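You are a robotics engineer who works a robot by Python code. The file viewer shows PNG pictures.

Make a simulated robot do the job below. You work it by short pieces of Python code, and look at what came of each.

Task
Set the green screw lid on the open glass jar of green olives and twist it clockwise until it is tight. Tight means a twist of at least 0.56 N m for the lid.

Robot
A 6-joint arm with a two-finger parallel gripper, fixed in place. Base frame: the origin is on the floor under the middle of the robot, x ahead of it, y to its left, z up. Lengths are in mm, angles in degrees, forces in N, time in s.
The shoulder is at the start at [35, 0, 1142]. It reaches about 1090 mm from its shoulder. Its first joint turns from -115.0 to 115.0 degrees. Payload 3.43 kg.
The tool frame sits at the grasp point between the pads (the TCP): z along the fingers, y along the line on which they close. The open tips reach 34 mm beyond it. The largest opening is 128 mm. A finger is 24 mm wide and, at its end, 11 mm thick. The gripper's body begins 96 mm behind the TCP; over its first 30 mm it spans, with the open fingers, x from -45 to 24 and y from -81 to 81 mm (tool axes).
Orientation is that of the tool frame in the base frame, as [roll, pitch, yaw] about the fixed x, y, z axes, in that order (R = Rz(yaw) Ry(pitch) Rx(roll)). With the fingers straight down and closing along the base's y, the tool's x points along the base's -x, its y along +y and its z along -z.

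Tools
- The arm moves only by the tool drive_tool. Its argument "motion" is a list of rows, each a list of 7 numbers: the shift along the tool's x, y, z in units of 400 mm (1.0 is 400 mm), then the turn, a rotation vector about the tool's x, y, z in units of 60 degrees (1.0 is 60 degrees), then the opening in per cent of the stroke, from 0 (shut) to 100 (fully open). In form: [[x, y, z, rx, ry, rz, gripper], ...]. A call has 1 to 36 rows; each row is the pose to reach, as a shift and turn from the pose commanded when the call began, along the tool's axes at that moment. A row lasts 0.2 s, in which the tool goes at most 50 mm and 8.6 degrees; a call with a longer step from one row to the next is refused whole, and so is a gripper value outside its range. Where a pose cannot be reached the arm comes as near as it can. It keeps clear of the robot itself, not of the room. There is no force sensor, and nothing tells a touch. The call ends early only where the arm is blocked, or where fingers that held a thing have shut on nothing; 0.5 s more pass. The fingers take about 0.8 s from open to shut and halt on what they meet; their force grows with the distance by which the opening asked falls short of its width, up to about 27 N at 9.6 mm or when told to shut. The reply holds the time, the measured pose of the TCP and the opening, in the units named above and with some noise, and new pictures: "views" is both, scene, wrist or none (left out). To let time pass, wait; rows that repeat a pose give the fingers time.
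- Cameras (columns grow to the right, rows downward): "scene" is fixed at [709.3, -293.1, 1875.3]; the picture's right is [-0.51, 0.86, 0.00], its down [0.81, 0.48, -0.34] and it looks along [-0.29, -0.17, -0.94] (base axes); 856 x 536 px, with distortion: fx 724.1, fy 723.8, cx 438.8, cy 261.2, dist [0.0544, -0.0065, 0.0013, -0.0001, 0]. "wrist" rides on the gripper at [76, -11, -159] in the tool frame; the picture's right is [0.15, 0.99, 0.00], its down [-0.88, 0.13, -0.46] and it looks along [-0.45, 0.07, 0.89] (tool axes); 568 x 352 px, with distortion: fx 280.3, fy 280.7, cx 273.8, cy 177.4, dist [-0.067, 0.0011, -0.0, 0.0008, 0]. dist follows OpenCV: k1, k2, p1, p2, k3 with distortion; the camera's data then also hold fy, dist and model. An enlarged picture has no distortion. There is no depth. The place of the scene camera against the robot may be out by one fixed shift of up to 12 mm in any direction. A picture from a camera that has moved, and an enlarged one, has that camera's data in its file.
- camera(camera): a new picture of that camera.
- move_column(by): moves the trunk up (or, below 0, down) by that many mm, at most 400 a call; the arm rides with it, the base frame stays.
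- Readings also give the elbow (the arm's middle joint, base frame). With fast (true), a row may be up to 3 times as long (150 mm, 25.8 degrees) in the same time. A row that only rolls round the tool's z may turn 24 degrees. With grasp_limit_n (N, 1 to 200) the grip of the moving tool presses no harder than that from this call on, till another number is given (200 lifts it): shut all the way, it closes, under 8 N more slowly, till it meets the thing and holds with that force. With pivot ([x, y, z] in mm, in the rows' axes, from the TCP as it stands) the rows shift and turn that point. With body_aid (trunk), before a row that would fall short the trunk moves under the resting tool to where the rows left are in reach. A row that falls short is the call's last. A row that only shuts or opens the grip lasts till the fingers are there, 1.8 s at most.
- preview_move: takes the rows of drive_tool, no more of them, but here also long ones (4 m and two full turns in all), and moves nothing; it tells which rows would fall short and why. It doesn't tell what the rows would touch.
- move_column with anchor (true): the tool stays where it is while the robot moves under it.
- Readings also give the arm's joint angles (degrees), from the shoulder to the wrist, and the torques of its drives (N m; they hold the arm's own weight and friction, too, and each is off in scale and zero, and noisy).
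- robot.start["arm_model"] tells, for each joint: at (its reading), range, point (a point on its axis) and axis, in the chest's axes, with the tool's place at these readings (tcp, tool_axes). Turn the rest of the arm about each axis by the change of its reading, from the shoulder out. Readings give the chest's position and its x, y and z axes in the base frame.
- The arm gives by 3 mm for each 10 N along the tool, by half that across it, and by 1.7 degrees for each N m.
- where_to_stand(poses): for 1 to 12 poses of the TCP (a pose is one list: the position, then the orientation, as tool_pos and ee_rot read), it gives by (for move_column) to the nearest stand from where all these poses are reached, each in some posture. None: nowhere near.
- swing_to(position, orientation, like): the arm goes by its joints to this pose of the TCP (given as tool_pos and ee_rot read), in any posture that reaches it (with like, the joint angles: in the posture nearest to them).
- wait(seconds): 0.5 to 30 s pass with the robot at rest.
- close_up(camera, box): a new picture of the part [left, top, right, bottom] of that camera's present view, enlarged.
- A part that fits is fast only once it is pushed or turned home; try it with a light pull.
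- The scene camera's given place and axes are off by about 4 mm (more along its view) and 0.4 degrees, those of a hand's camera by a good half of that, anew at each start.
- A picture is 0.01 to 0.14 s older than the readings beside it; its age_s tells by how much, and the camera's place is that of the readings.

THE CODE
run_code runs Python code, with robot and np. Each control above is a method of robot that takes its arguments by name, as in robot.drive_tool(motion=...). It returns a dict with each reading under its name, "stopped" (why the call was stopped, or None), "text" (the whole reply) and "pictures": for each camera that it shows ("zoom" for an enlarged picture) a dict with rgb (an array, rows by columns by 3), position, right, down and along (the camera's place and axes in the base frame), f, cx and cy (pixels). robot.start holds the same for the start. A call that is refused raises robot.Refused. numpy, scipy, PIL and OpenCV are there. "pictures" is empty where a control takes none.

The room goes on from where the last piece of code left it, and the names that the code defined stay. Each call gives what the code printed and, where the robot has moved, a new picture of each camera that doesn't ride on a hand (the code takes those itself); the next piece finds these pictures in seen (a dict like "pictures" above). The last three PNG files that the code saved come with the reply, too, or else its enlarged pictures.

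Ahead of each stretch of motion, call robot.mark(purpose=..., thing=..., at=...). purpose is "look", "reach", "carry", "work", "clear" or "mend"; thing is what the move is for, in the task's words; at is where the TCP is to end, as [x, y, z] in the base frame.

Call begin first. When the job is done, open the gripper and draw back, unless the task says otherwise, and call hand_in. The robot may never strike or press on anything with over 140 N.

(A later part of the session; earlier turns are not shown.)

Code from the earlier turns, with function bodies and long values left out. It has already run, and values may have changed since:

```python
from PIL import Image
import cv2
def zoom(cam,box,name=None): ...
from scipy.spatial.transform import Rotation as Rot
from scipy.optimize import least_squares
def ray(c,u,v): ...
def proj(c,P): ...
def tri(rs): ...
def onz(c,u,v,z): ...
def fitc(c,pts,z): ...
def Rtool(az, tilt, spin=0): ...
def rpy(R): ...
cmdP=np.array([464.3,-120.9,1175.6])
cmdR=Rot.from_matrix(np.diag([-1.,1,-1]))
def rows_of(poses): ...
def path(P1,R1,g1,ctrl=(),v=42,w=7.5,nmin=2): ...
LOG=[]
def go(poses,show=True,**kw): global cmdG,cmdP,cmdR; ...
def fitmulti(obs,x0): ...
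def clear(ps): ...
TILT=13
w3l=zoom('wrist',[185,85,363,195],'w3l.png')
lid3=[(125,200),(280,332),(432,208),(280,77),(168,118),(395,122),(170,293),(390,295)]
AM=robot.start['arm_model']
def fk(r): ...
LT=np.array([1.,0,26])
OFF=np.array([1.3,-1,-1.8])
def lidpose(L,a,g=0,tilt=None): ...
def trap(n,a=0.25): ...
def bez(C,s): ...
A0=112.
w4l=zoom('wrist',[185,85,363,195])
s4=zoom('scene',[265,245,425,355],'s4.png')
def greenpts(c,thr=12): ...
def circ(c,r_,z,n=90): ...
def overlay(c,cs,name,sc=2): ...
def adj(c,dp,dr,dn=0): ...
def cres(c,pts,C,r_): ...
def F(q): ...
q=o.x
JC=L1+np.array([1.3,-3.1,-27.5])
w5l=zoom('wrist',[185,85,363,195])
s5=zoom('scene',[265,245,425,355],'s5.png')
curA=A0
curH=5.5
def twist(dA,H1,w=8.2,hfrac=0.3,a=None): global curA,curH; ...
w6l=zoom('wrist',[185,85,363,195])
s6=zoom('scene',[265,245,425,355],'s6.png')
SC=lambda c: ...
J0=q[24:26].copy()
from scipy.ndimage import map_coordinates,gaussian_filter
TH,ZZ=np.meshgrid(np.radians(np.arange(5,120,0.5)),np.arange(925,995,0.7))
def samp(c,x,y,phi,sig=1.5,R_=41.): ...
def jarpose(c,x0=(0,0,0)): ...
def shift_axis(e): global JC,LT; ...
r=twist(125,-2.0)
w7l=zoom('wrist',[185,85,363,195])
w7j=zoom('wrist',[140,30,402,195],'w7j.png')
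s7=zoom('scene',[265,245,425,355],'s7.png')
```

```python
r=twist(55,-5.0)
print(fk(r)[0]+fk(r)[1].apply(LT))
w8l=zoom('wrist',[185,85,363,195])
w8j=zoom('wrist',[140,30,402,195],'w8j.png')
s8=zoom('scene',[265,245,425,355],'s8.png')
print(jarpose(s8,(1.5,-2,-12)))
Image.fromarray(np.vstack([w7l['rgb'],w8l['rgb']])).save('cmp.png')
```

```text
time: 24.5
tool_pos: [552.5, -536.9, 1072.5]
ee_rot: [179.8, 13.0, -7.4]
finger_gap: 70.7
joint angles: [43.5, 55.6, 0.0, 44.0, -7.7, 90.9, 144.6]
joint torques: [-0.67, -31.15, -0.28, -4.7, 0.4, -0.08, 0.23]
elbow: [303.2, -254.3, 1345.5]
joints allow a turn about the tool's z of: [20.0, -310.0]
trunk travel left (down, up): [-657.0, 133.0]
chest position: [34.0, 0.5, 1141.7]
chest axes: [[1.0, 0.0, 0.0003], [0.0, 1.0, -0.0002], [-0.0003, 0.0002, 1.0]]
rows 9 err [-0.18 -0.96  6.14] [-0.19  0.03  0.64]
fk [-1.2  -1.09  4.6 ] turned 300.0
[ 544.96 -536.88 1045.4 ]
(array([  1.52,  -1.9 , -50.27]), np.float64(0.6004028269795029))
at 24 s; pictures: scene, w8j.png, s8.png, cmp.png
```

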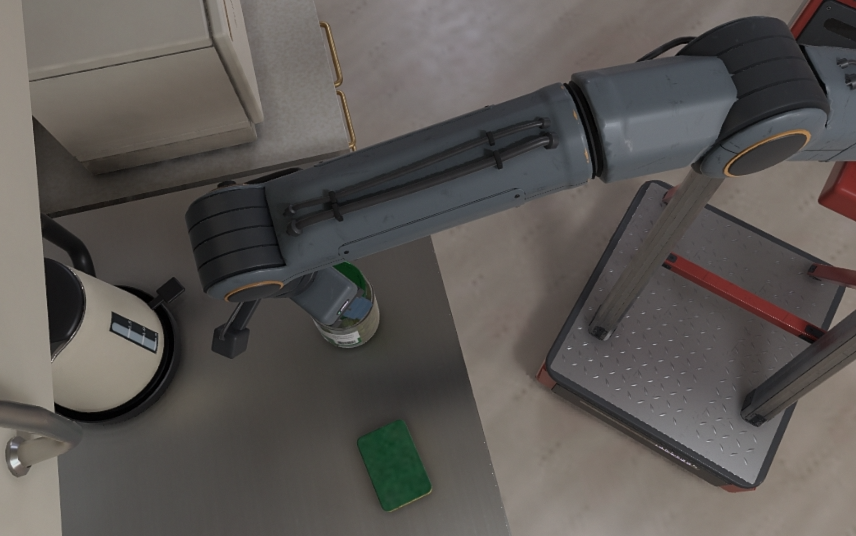

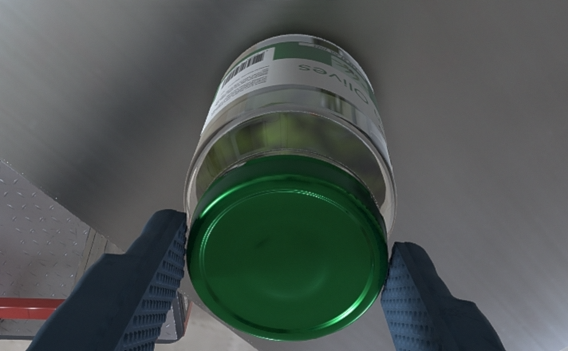

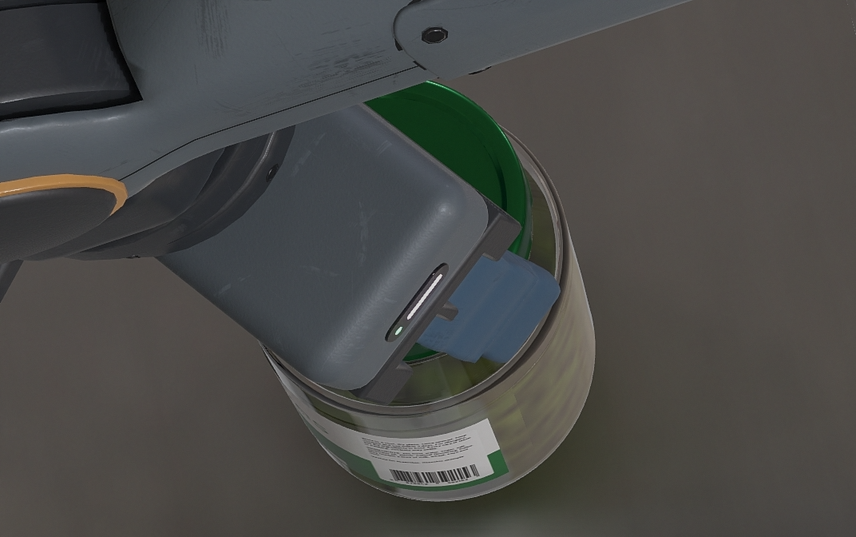

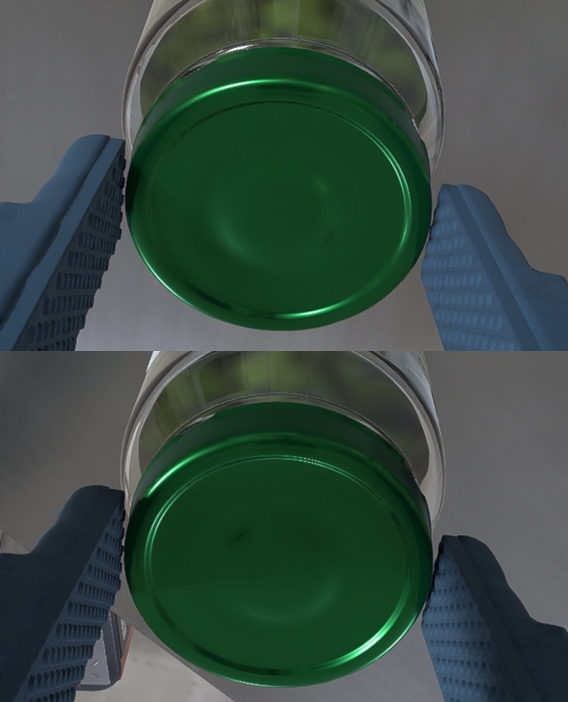

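```python
def chain(r):
    qq=np.array(r['joint angles'])-AM['at']; T=Rot.identity(); t=np.zeros(3); ax=[];pt=[];Ts=[]
    for i in range(7):
        a=np.array(AM['axis'][i],float); p=np.array(AM['point'][i])
        aw=T.apply(a); pw=T.apply(p)+t; ax.append(aw); pt.append(pw+r['chest position'])
        if a.any():
            Q=Rot.from_rotvec(aw/np.linalg.norm(aw)*np.radians(qq[i])); T=Q*T; t=Q.apply(t-pw)+pw
    return np.array(ax),np.array(pt)
IDX=[0,1,3,4,5,6]
def greg(r):
    ax,pt=chain(r); P,R=fk(r); g=np.array([0,0,9.81])
    def col(C,upto): return np.array([ax[i]@np.cross((C-pt[i])/1000,g) if i<=upto else 0 for i in IDX])
    def dcol(d): return np.array([ax[i]@np.cross(d,g) for i in IDX])
    return np.c_[col(pt[3],1),col(pt[5],3),dcol(R.apply([0,0,1])),dcol(R.apply([1,0,0])),np.eye(6)]
RS=[robot.start]+[l[2] for l in LOG]
free=RS[:5]
A=np.vstack([greg(x) for x in free]+[np.c_[np.zeros((6,4)),np.eye(6)*.5]]); b=np.r_[np.concatenate([np.array(x['joint torques'])[IDX] for x in free]),np.zeros(6)]
sig=np.array([.3,.8,.3,.08,.08,.04]); Wt=1/np.tile(sig,len(free)+1)
gp=np.linalg.lstsq(A*Wt[:,None],b*Wt,rcond=None)[0]; print(gp.round(3).tolist())
def wrench(r,L=None):
    ax,pt=chain(r); P,R=fk(r); C=P+R.apply(LT if L is None else L)
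    res=np.array(r['joint torques'])[IDX]-greg(r)@gp
    Jt=np.array([np.r_[np.cross(ax[i],(C-pt[i])/1000),ax[i]] for i in IDX])
    pri=np.diag(1/np.array([10,10,200,.3,.3,3]))
    wv=np.linalg.lstsq(np.vstack([Jt/sig[:,None],pri]),np.r_[res/sig,np.zeros(6)],rcond=None)[0]
    return res,wv
for x in RS: print(*wrench(x))
# lid outline in wrist views
def lidedge(c):
    a=c['rgb'].astype(float); gsc=gaussian_filter((a[...,1]-a[...,0])/(a.sum(2)+20),.8); out=[]
    for t in np.radians([35,50,65,80,95,110,125,140,155]):
        s=np.arange(100,175,.25); v=map_coordinates(gsc,[np.clip(200+s*np.sin(t),0,350),279+s*np.cos(t)],order=1); out.append(s[np.argmin(np.gradient(v))])
    return np.array(out)
for c in (w3l,w4l,w5l,w6l,w7l,w8l): print(lidedge(c))
```

```text
[6.777, 2.453, 0.141, 0.001, -0.185, -3.381, 0.456, -0.015, 0.115, -0.025]
[-0.24 -0.86 -0.05 -0.02  0.01 -0.06] [-0.38  0.41  0.54 -0.1  -0.09  0.06]
[ 0.28 -0.29  0.35 -0.06 -0.05 -0.06] [-0.46 -0.17 -0.57 -0.04 -0.13  0.07]
[ 0.14  0.14 -0.02  0.12  0.02 -0.02] [-0.15 -0.06  0.02  0.1  -0.12  0.05]
[-0.26 -0.15 -0.13  0.02  0.02  0.06] [ 0.22  0.29  0.32 -0.04  0.08 -0.09]
[ 0.01  0.32 -0.03 -0.05  0.03  0.05] [ 0.01  0.01 -0.03 -0.02  0.06 -0.04]
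[ 0.35  3.28  0.42 -0.4  -0.2  -0.03] [ 0.09 -1.04 -2.42  0.    0.22  0.07]
[ 1.05  6.03  2.27 -0.94  0.51  0.05] [-1.01 -1.17 -5.47  0.04  0.54 -0.06]
[-1.2  12.47  4.42  1.58  0.17  0.04] [  2.12   0.67 -12.36   0.57   0.19  -0.18]
[-0.49 15.6   4.73  0.59 -0.44  0.25] [  1.31  -0.03 -14.98   0.16   0.51  -0.29]
[146.25 140.25 134.75 131.75 130.25 132.25 118.75 142.   148.5 ]
[145.5  139.75 134.25 131.25 130.25 132.25 124.   140.75 148.75]
[145.5  139.5  133.75 131.25 130.25 132.25 135.75 140.5  148.75]
[146.25 139.5  133.75 130.25 129.   130.5  134.75 120.5  147.  ]
[145.5  139.5  133.75 114.25 129.75 131.25 135.75 139.5  148.75]
[147.25 124.25 139.25 136.5  134.25 135.5  140.75 146.5  151.75]
at 24 s; pictures: none, as the robot has not moved
```

```python
def twist2(prof):
    global curA,curH
    ps=[lidpose(JC+[0,0,h],curA-d) for d,h in prof]
    robot.mark(purpose='work',thing='green screw lid',at=[float(x) for x in ps[-1][0]+OFF])
    r=go(ps,views='wrist'); curA-=prof[-1][0]; curH=prof[-1][1]
    print('fk',fk(r)[0]-cmdP,'turned',A0-curA,fk(r)[0]+fk(r)[1].apply(LT)); print(*wrench(r))
    return r
r=twist2([(0,-8),(0.5,-11),(2,-13),(5,-13.5),(8,-13.5),(10,-13.5)])
w9l=zoom('wrist',[185,85,363,195]); print(lidedge(w9l))
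w9j=zoom('wrist',[140,30,402,195],'w9j.png')
s9=zoom('scene',[265,245,425,355],'s9.png')
print(jarpose(s9,(1.5,-2,-52)))
Image.fromarray(np.vstack([w8l['rgb'],w9l['rgb']])).save('cmp.png')
```

```text
time: 25.9
tool_pos: [553.5, -538.2, 1067.3]
ee_rot: [179.5, 12.8, -17.7]
finger_gap: 70.4
joint angles: [44.0, 57.0, 0.0, 42.0, -6.1, 92.3, 153.9]
joint torques: [0.44, -29.49, 0.36, -4.46, 0.65, -1.09, 0.18]
elbow: [300.5, -261.6, 1336.8]
joints allow a turn about the tool's z of: [10.0, -320.0]
trunk travel left (down, up): [-657.0, 133.0]
chest position: [33.9, 0.6, 1141.7]
chest axes: [[1.0, 0.0002, 0.0003], [-0.0002, 1.0, -0.0003], [-0.0003, 0.0003, 1.0]]
rows 6 err [ 0.97 -1.14  9.44] [-0.53 -0.04  0.41]
fk [ 0.09 -0.42  8.25] turned 310.0 [ 546.26 -536.38 1040.53]
[ 0.62 17.69  4.96  0.81 -1.47  0.2 ] [  2.41  -2.88 -18.19   0.54   0.1   -0.33]
[158.5  137.   153.75 149.75 140.   152.5  156.25 160.   163.  ]
(array([  2.27,  -1.63, -45.04]), np.float64(0.8884766418631797))
at 26 s; pictures: scene, w9j.png, s9.png, cmp.png
```

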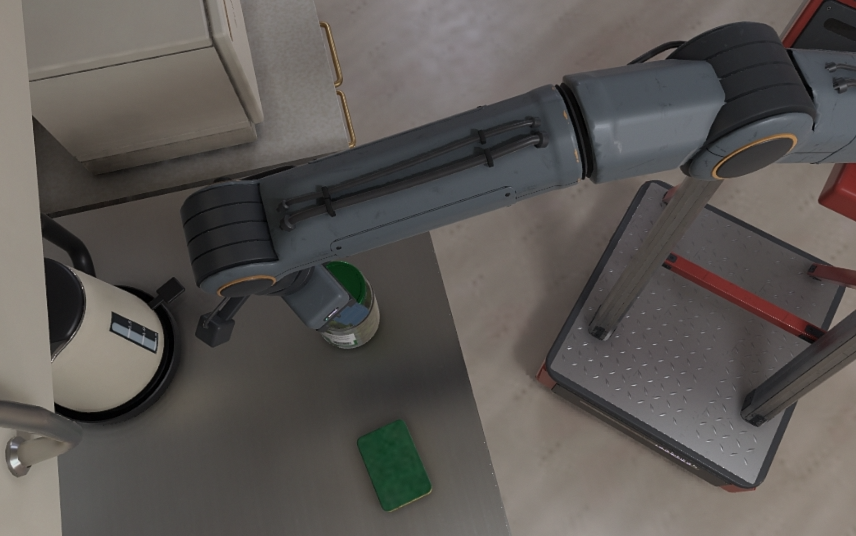

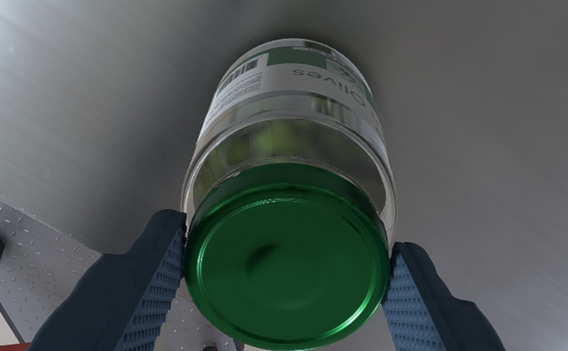

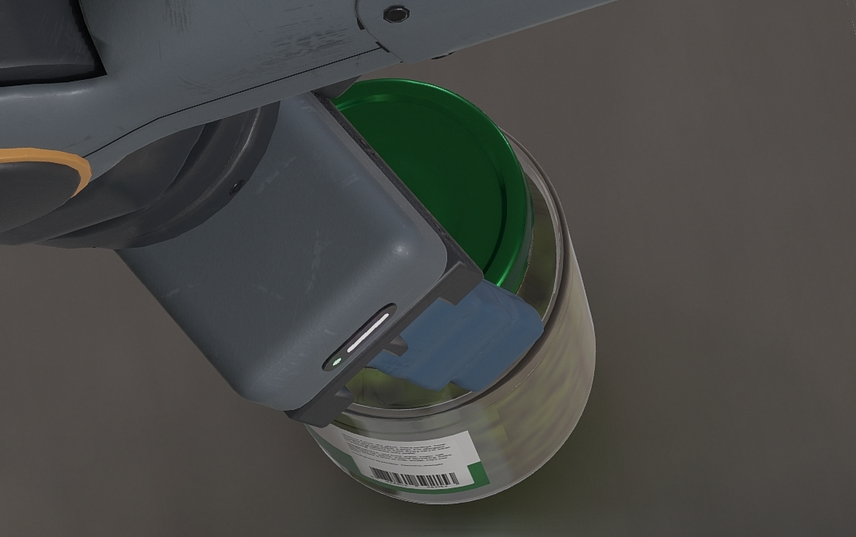

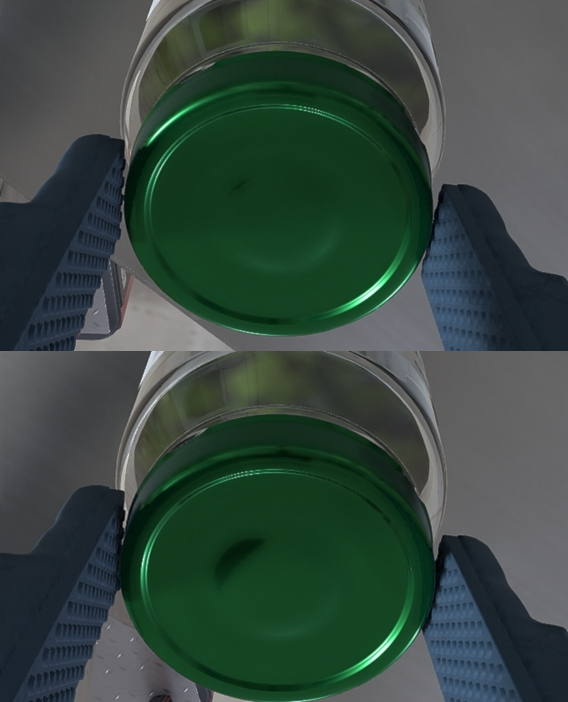

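```python
def lab(c,u,v,J,R_=40.8):
    o,d=ray(c,u,v); oo=o[:2]-J; a=d[:2]@d[:2]; b=oo@d[:2]; t=(-b-np.sqrt(b*b-a*(oo@oo-R_**2)))/a; P=o+t*d
    return np.degrees(np.arctan2(P[1]-J[1],P[0]-J[0])).round(1),P[2].round(1)
b4=[(599,340),(582,418),(520,480),(445,501),(380,490)]
b9=[(596,345),(578,422),(517,483),(442,504),(378,493)]
print(fitc(SC(s4),b4,912),fitc(SC(s9),b9,912))
print('barcode',lab(SC(s4),560,416,J0),lab(SC(s8),435,477,J0+[1.3,-1.2]),lab(SC(s9),414,479,J0+[1.3,-.6]))
w9k=zoom('wrist',[185,95,363,205])
Image.fromarray(cv2.resize(np.clip(w9k['rgb']*1.8,0,255).astype(np.uint8),None,fx=2,fy=2,interpolation=cv2.INTER_CUBIC)).save('a.png')
s9k=zoom('scene',[290,255,400,325])
Image.fromarray(np.clip(s9k['rgb']*1.8,0,255).astype(np.uint8)).save('b.png')
```

```text
(array([ 544.67, -538.97,   42.44]), np.float64(0.17366197175602593)) (array([ 545.84, -539.13,   42.3 ]), np.float64(0.09976920018581126))
barcode (np.float64(84.6), np.float64(941.3)) (np.float64(34.0), np.float64(943.5)) (np.float64(25.2), np.float64(941.9))
at 26 s; pictures: a.png, b.png
```

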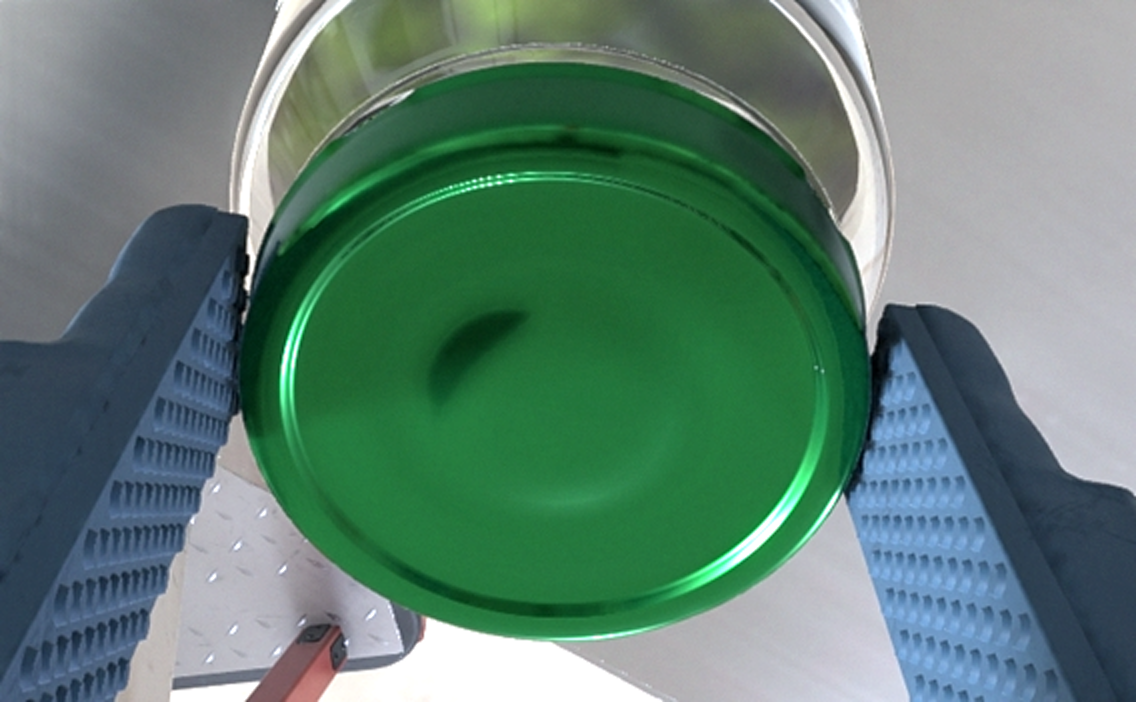

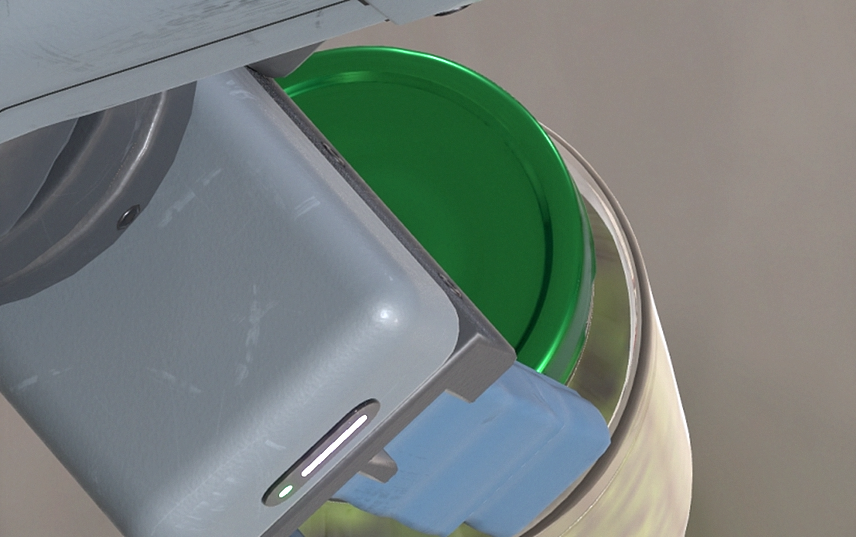

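```python
lid9=[((u+.5)/2-.5,(v+.5)/2-.5) for u,v in [(241,385),(560,640),(869,400),(560,125),(330,560),(790,560),(420,617),(700,617)]]
def inhand(c,pts,R,r_=34.25):
    d=adj(c,q[6:9],q[9:12]); d['position']=d['position']-c['position']+R.apply([75.6,-11.3,-159.1])
    o=least_squares(lambda C:cres(d,pts,C,r_),[0,0,-25]); return R.inv().apply(o.x),np.abs(o.fun).max()
R9=Rot.from_euler('xyz',r['ee_rot'],degrees=True)
h3=inhand(w3l,lid3,LOG[2][1]); h9=inhand(w9k,lid9,R9); print(h3,h9,LT)
print('shift world-az',Rtool(0,TILT).apply(h9[0]-h3[0]))
```

```text
(array([-0.04,  0.15, 27.07]), np.float64(0.4865740786267594)) (array([-2.41,  0.19, 20.11]), np.float64(0.3570444395390737)) [-0.56  0.65 26.36]
shift world-az [0.74 0.04 7.32]
at 26 s; pictures: none, as the robot has not moved
```

```python
shift_axis([0.6,0])
n=12; s=trap(n,2/n); dA=80
ps=[lidpose(JC+[0,0,-8],curA),lidpose(JC+[0,0,-4.8],curA)]+[lidpose(JC+[0,0,-4.8],curA+dA*x) for x in s]
Pe,Re,_=ps[-1]; ps.append((Pe,Re,66))
Aup=curA+dA+16
TOP=np.array([546.0,-536.0,1088.])
tip0=Pe+Re.apply([0,0,34]); tip1=TOP-[0,0,34]
for x,g in zip(trap(5,.3),(66,66,66,66,52)):
    R=Rtool(curA+dA+16*x,TILT*(1-x)); ps.append((tip0+(tip1-tip0)*x-R.apply([0,0,34]),R,g))
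ps.append((ps[-1][0],ps[-1][1],39))
print(tip0,tip1,len(ps),robot.preview_move(motion=rows_of(ps))['text'])
robot.mark(purpose='reach',thing='green screw lid',at=[546,-536,1081])
r=go(ps,views='wrist'); curA=Aup
print('fk',fk(r)[0]-cmdP); print(*wrench(r))
w10=zoom('wrist',[160,25,386,165],'w10.png')
s10=zoom('scene',[265,245,425,355],'s10.png')
```

```text
[ 544.76 -535.7  1033.43] [ 546. -536. 1054.] 21 every row is in reach
time: 31.1
tool_pos: [545.8, -535.1, 1086.9]
ee_rot: [179.9, -0.1, 78.2]
finger_gap: 49.5
joint angles: [46.4, 44.7, 0.0, 61.0, 0.2, 74.3, 55.4]
joint torques: [-0.25, -42.93, 0.46, -9.28, -0.01, 0.1, 0.03]
elbow: [258.8, -234.5, 1413.5]
joints allow a turn about the tool's z of: [110.0, -220.0]
trunk travel left (down, up): [-657.0, 133.0]
chest position: [34.3, 0.2, 1141.7]
chest axes: [[1.0, 0.0, 0.0], [0.0, 1.0, 0.0001], [0.0, -0.0001, 1.0]]
rows 21 err [-0.2  0.9 -1.1] [ 0.08 -0.12  0.2 ]
fk [-0.75  0.8  -1.79]
[-0.07 -0.16  0.25 -0.01 -0.02  0.05] [-0.03  0.22 -0.38 -0.09 -0.   -0.05]
at 31 s; pictures: scene, w10.png, s10.png
```

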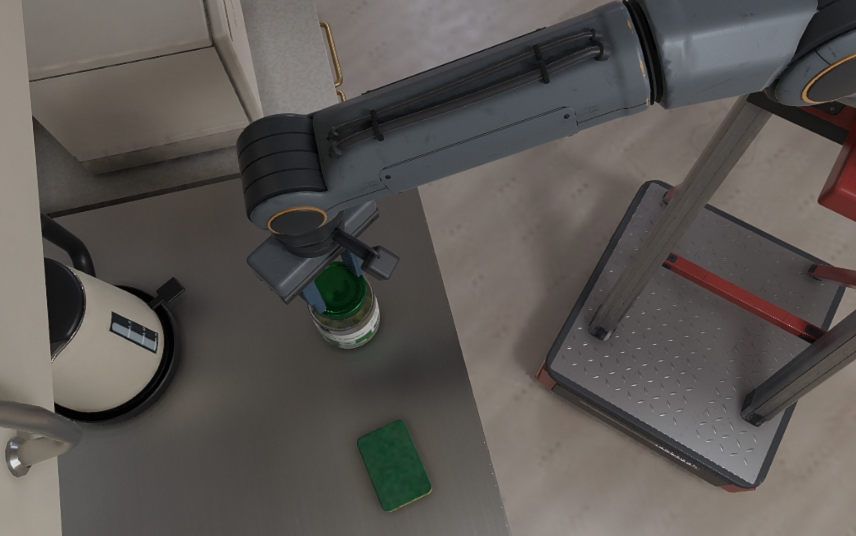

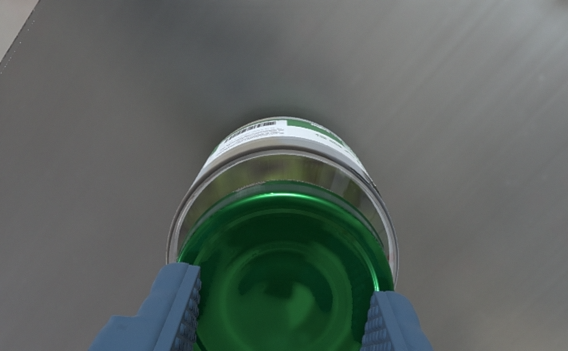

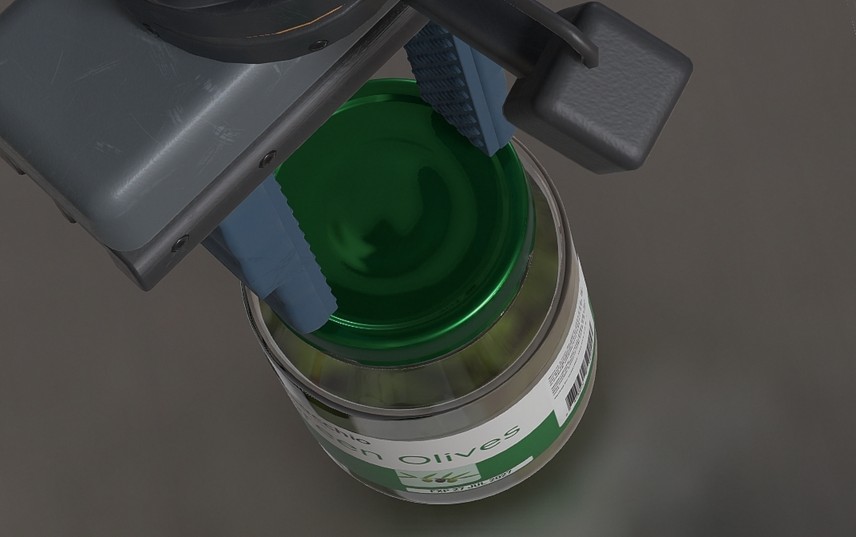

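```python
w10l=zoom('wrist',[185,85,363,195])
def big(c,name,g=1.5,sc=2): Image.fromarray(cv2.resize(np.clip(c['rgb']*g,0,255).astype(np.uint8),None,fx=sc,fy=sc,interpolation=cv2.INTER_CUBIC)).save(name)
big(w10l,'a.png')
s10k=zoom('scene',[290,270,410,350]); big(s10k,'b.png',2.0,1.5)
w10m=zoom('wrist',[226,62,320,120]); big(w10m,'c.png')
```

```text
at 31 s; pictures: a.png, b.png, c.png
```

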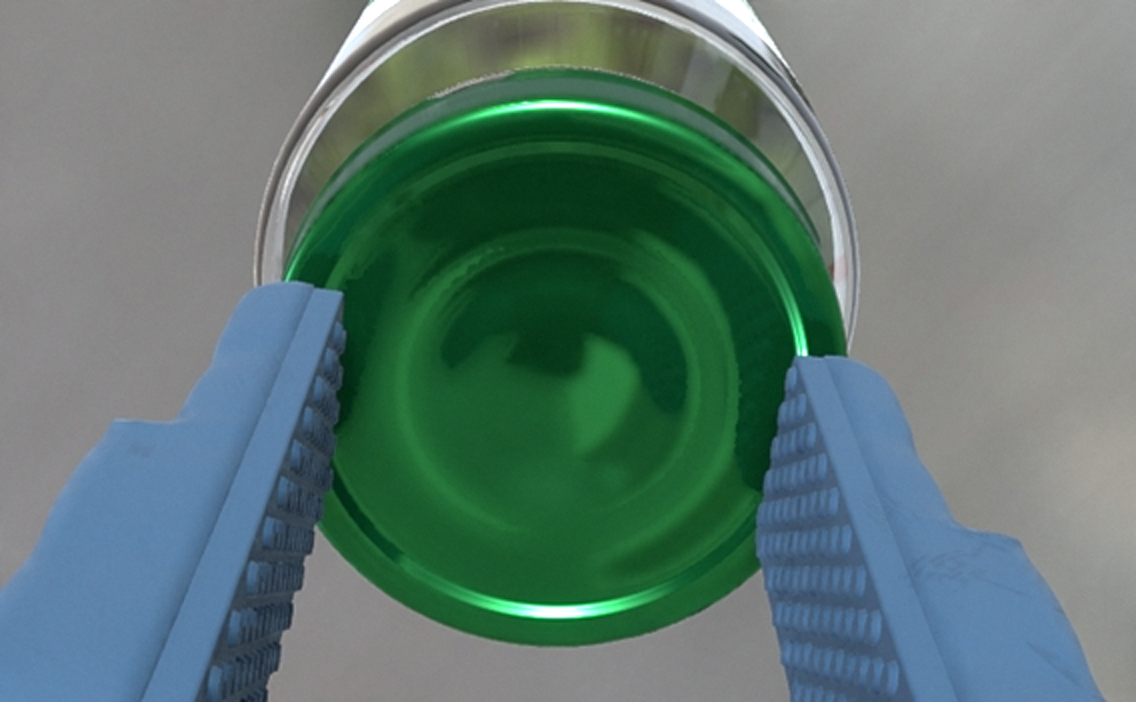

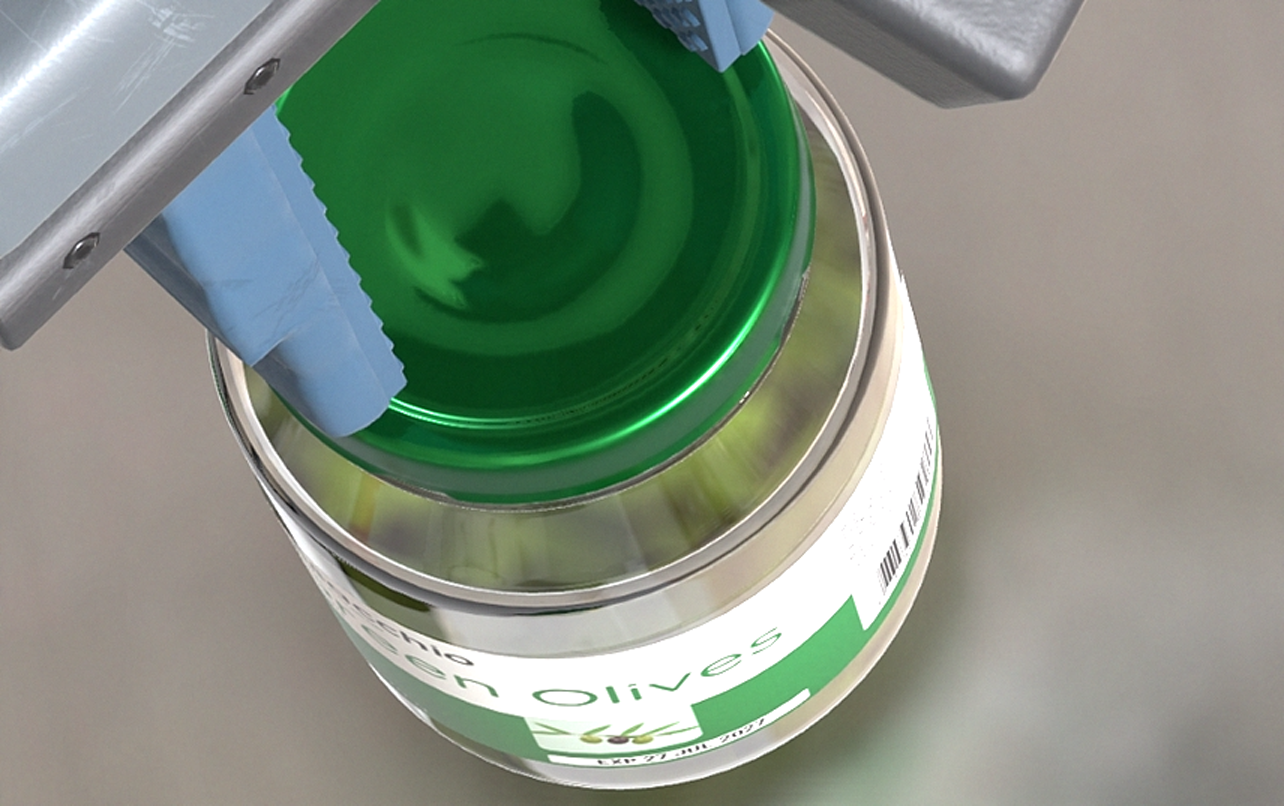

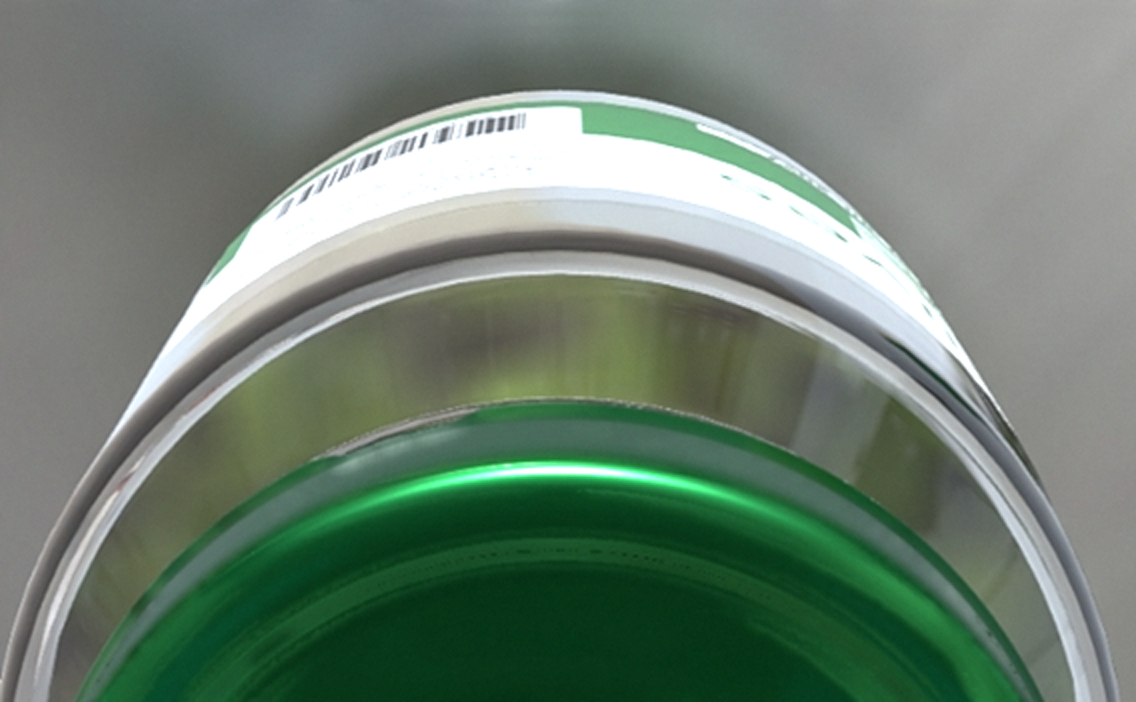

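```python
h=lambda L:[((u+.5)/2-.5,(v+.5)/2-.5) for u,v in L]
lid10=h([(555,646),(420,614),(330,540),(690,614),(755,570),(846,345),(825,270),(287,280),(560,93),(400,140),(720,140)])
h10=inhand(w10l,lid10,cmdR); print(h10,cmdR.apply(h10[0]))
print(fitc(SC(s10),[(385,79),(350,83),(528,195),(498,290),(420,338),(360,347)],1046), fk(r)[0])
def wcam(c,R):
    d=adj(c,q[6:9],q[9:12]); d['position']=d['position']-c['position']+R.apply([75.6,-11.3,-159.1]); return d
Cw=cmdR.apply(h10[0]); d=wcam(w10m,cmdR)
print('notch',[lab(d,u,v,Cw[:2],35.0) for u,v in h([(480,410),(322,457)])],'box edge',lab(d,*h([(583,122)])[0],Cw[:2]))
```

```text
(array([ 0.83,  0.67, 39.53]), np.float64(0.39735227771870285)) [  0.83   0.67 -39.53]
(array([ 545.78, -536.77,   34.08]), np.float64(0.674356821059412)) [ 545.25 -535.2  1086.21]
notch [(np.float64(94.5), np.float64(-50.2)), (np.float64(111.2), np.float64(-50.4))] box edge (np.float64(83.8), np.float64(-148.8))
at 31 s; pictures: none, as the robot has not moved
```

```python
TC=np.array([546.7,-536.2,1082.2])
def top(prof,g=39):
    global curA
    ps=[(TC-[0,0,p],Rtool(curA-d,0),g) for d,p in prof]
    robot.mark(purpose='work',thing='green screw lid',at=[546,-536,1080])
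    r=go(ps,views='wrist'); curA-=prof[-1][0]
    print('stopped',r['stopped'],'fk',fk(r)[0]-cmdP,np.degrees((fk(r)[1]*cmdR.inv()).as_rotvec())); print(*wrench(r,[0,0,34]))
    return r
r=top([(0,-2.5),(0,2),(0,8),(0,14),(0.5,18.5),(3,20),(8,20),(14,20),(20,20),(26,20),(30,20)])
w11l=zoom('wrist',[185,85,363,195]); big(w11l,'a.png',1.5,1)
s11k=zoom('scene',[290,270,410,350]); big(s11k,'b.png',2.0,1.5)
w11m=zoom('wrist',[226,62,320,120]); big(w11m,'c.png')
```

```text
time: 33.7
tool_pos: [548.3, -538.0, 1080.3]
ee_rot: [179.6, 0.1, 48.8]
finger_gap: 49.6
joint angles: [46.3, 45.3, 0.0, 60.9, -0.2, 73.5, 84.9]
joint torques: [-0.77, -8.47, 0.64, 1.85, 0.64, -0.25, 0.31]
elbow: [260.1, -236.0, 1408.2]
joints allow a turn about the tool's z of: [80.0, -250.0]
trunk travel left (down, up): [-657.0, 133.0]
chest position: [33.7, 0.5, 1142.0]
chest axes: [[1.0, -0.0001, 0.0008], [0.0001, 1.0, -0.0006], [-0.0008, 0.0006, 1.0]]
rows 11 err [ 1.6 -1.8 18.1] [-0.34 -0.23  0.8 ]
stopped None fk [ 0.05 -1.48 17.28] [-0.35 -0.06  0.85]
[-0.59 34.55 11.38  0.65 -0.36  0.33] [  5.42  -3.77 -34.78   1.03   0.77  -0.34]
at 34 s; pictures: scene, a.png, b.png, c.png
```

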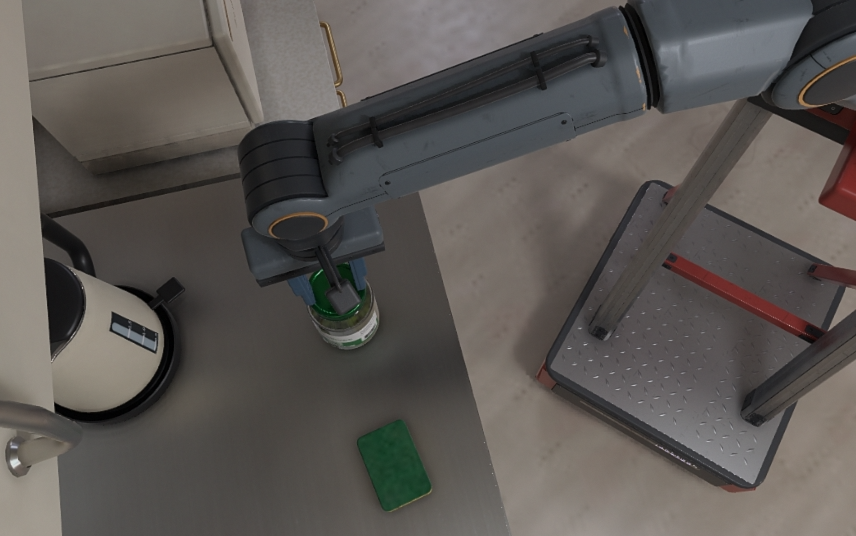

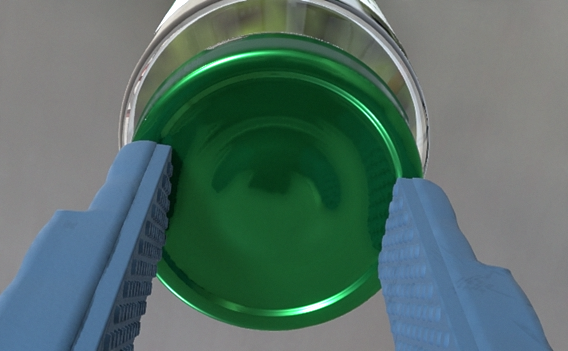

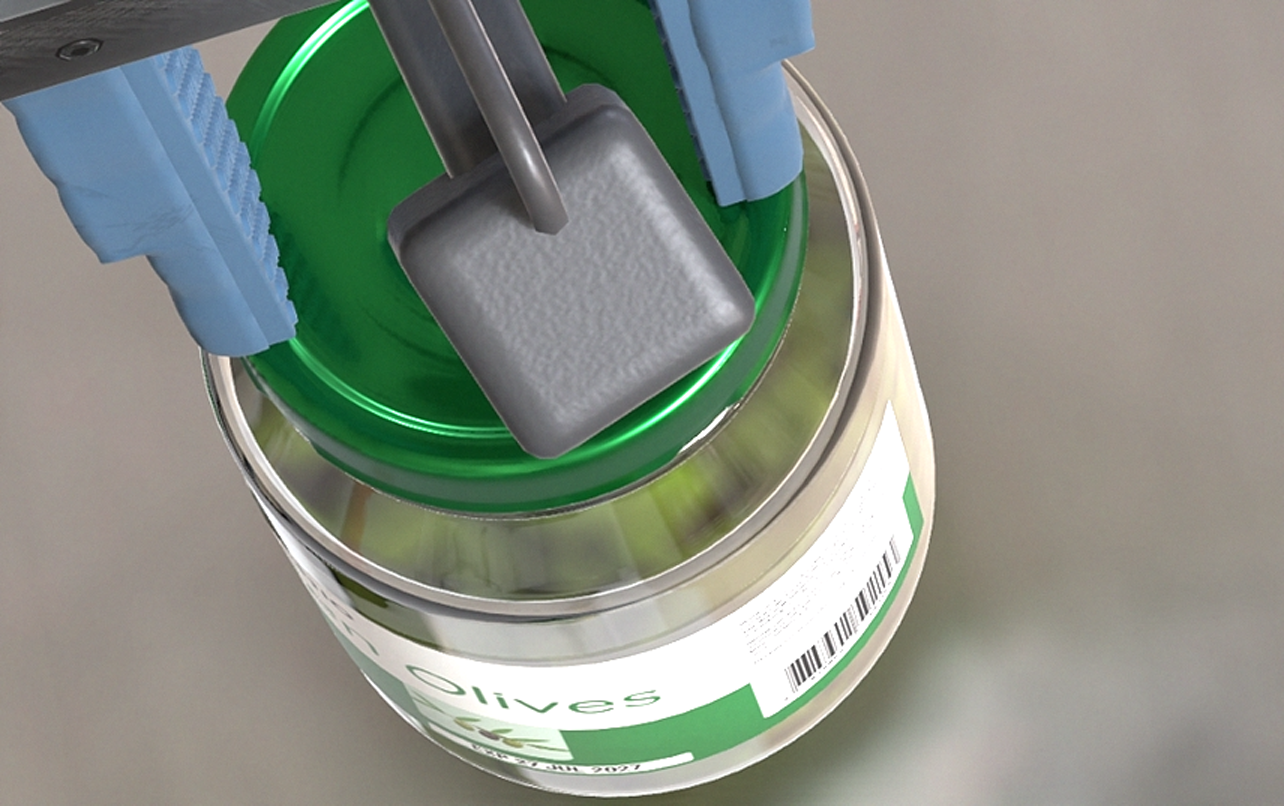

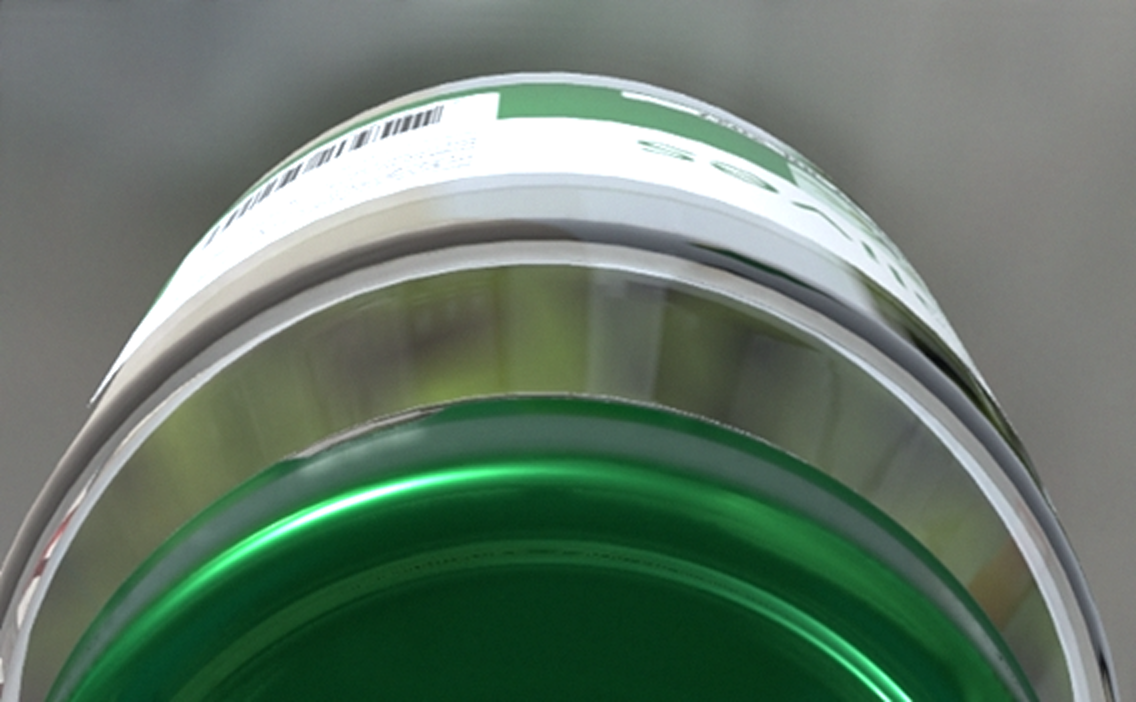

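```python
def rel(cl,lidpts,cm,notch,edge):
    hh=inhand(cl,lidpts,cmdR)[0]; Cw=cmdR.apply(hh); d=wcam(cm,cmdR)
    nn=[lab(d,u,v,Cw[:2],35.0)[0] for u,v in h(notch)]; e=lab(d,*h([edge])[0],Cw[:2])[0]
    print('inhand',hh,'notch',nn,'edge',e,'rel',np.mean(nn)-e)
lid11=[(276,331),(210,316),(160,277),(340,316),(381,289),(423,175),(134,140),(278,50)]
rel(w11l,lid11,w11m,[(445,408),(288,458)],(499,107)); print('before',(94.5+111.2)/2-83.8)
r2=robot.wait(seconds=0.5); print(r2['text']); print(*wrench(r2,[0,0,34]))
```

```text
inhand [ 0.63  1.56 33.2 ] notch [np.float64(67.1), np.float64(83.8)] edge 63.0 rel 12.449999999999989
before 19.049999999999997
time: 34.2
tool_pos: [548.2, -538.0, 1080.3]
ee_rot: [179.6, 0.1, 48.7]
finger_gap: 49.6
joint angles: [46.3, 45.4, 0.0, 60.8, -0.2, 73.5, 84.9]
joint torques: [-0.56, -8.89, 0.34, 1.83, 0.58, -0.1, 0.3]
elbow: [260.1, -236.0, 1408.2]
trunk travel left (down, up): [-657.0, 133.0]
chest position: [33.7, 0.5, 1142.0]
chest axes: [[1.0, 0.0, 0.0009], [0.0, 1.0, -0.0007], [-0.0009, 0.0007, 1.0]]
[-0.38 34.17 11.36  0.59 -0.21  0.32] [  4.83  -3.57 -34.24   1.04   0.75  -0.33]
at 34 s; pictures: scene
```

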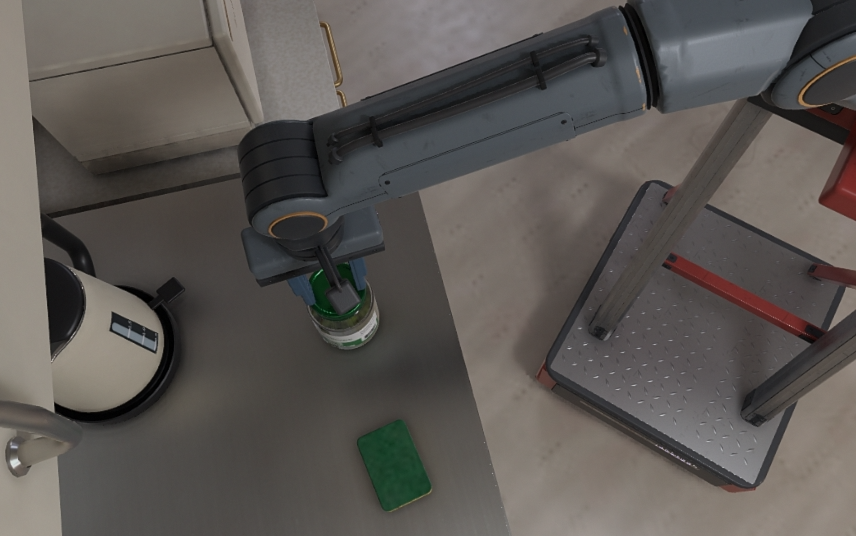

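```python
TC[:2]+=np.array([-0.8,0.8])
r=top([(0,23.5),(0.3,27.5),(1.5,30),(4.5,31),(8,31),(11.5,31),(14,31),(16,31)])
w12l=zoom('wrist',[185,85,363,195]); big(w12l,'a.png',1.5,1)
s12k=zoom('scene',[290,270,410,350]); big(s12k,'b.png',2.0,1.5)
w12m=zoom('wrist',[226,62,320,120]); big(w12m,'c.png')
```

```text
time: 36.0
tool_pos: [546.0, -536.0, 1080.8]
ee_rot: [179.7, 0.1, 33.5]
finger_gap: 49.6
joint angles: [46.3, 45.3, 0.0, 61.0, -0.1, 73.5, 100.2]
joint torques: [-1.52, 9.2, 0.37, 6.61, 1.21, -0.88, 0.68]
elbow: [260.1, -236.0, 1408.2]
joints allow a turn about the tool's z of: [70.0, -270.0]
trunk travel left (down, up): [-657.0, 133.0]
chest position: [33.8, 0.9, 1141.3]
chest axes: [[1.0, -0.0001, 0.0014], [0.0001, 1.0, -0.0012], [-0.0014, 0.0012, 1.0]]
rows 8 err [ 0.1 -0.6 29.6] [-0.31 -0.08  1.5 ]
stopped None fk [ 0.85 -1.18 26.85] [-0.21 -0.06  1.52]
[-1.34 52.22 16.14  1.22 -0.99  0.7 ] [ 10.1   -6.45 -51.87   1.61   1.25  -0.71]
at 36 s; pictures: scene, a.png, b.png, c.png
```

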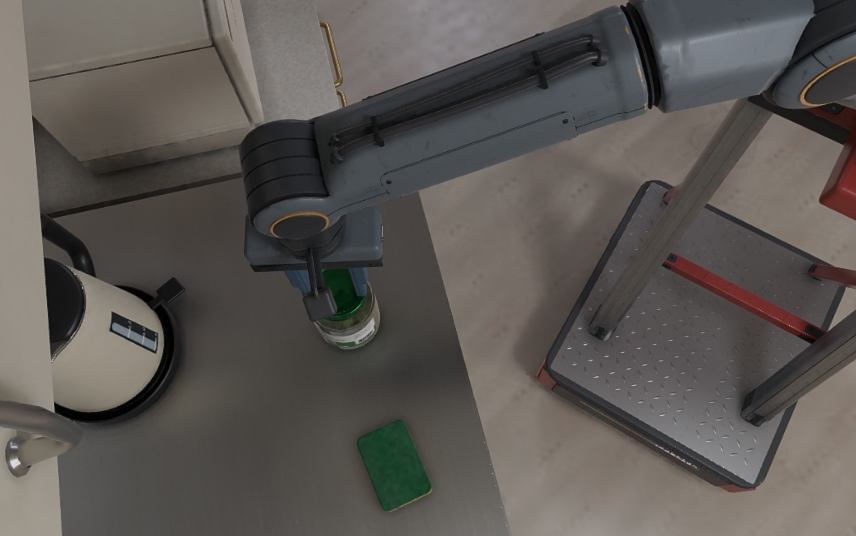

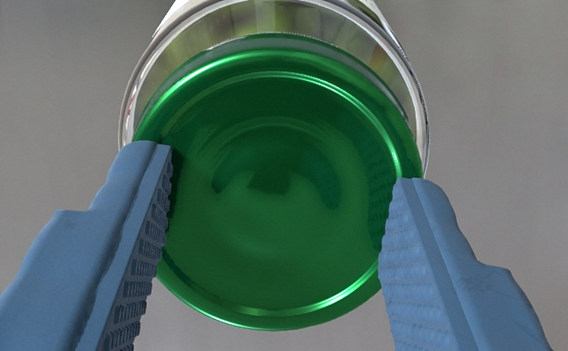

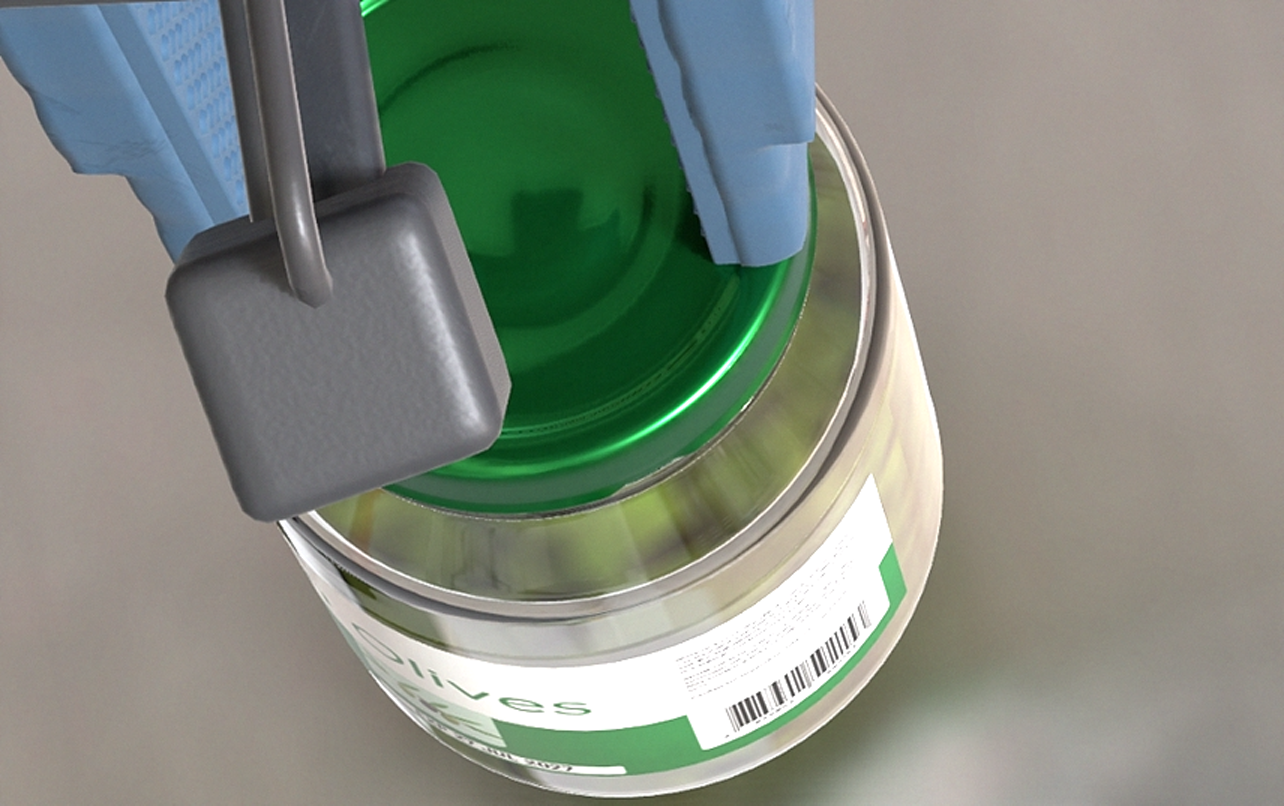

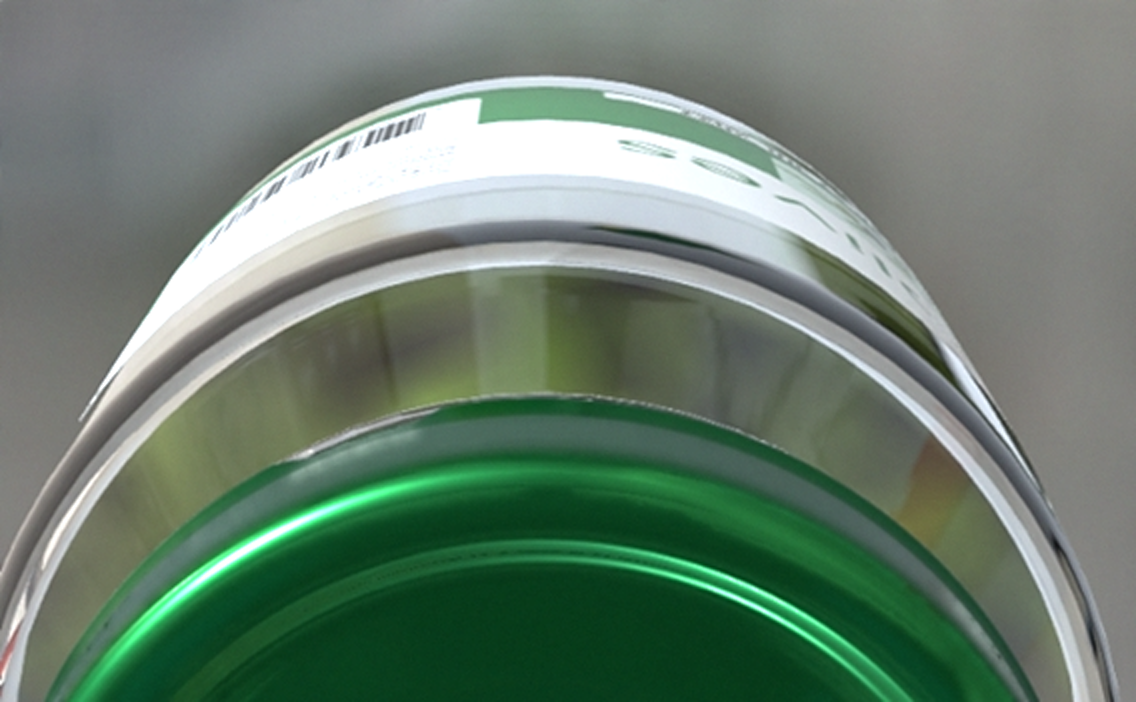

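```python
rel(w12l,lid11,w12m,[(442,409),(286,459)],(480,112))
def crop(c,b,sc=4,g=1.7): return cv2.resize(np.clip(c['rgb'][b[1]:b[3],b[0]:b[2]]*g,0,255).astype(np.uint8),None,fx=sc,fy=sc,interpolation=cv2.INTER_CUBIC)
Image.fromarray(np.hstack([crop(c,(200,25,330,205),3,1.5) for c in (w7j,w8j,w9j)])).save('a.png')
s12=zoom('scene',[265,245,425,355]); print(jarpose(s12,(1.5,-1,-13)))
```

```text
inhand [ 1.37  2.07 33.61] notch [np.float64(52.1), np.float64(68.8)] edge 50.3 rel 10.150000000000006
(array([  2.2 ,   0.36, -13.97]), np.float64(0.22514375096184566))
at 36 s; pictures: a.png
```

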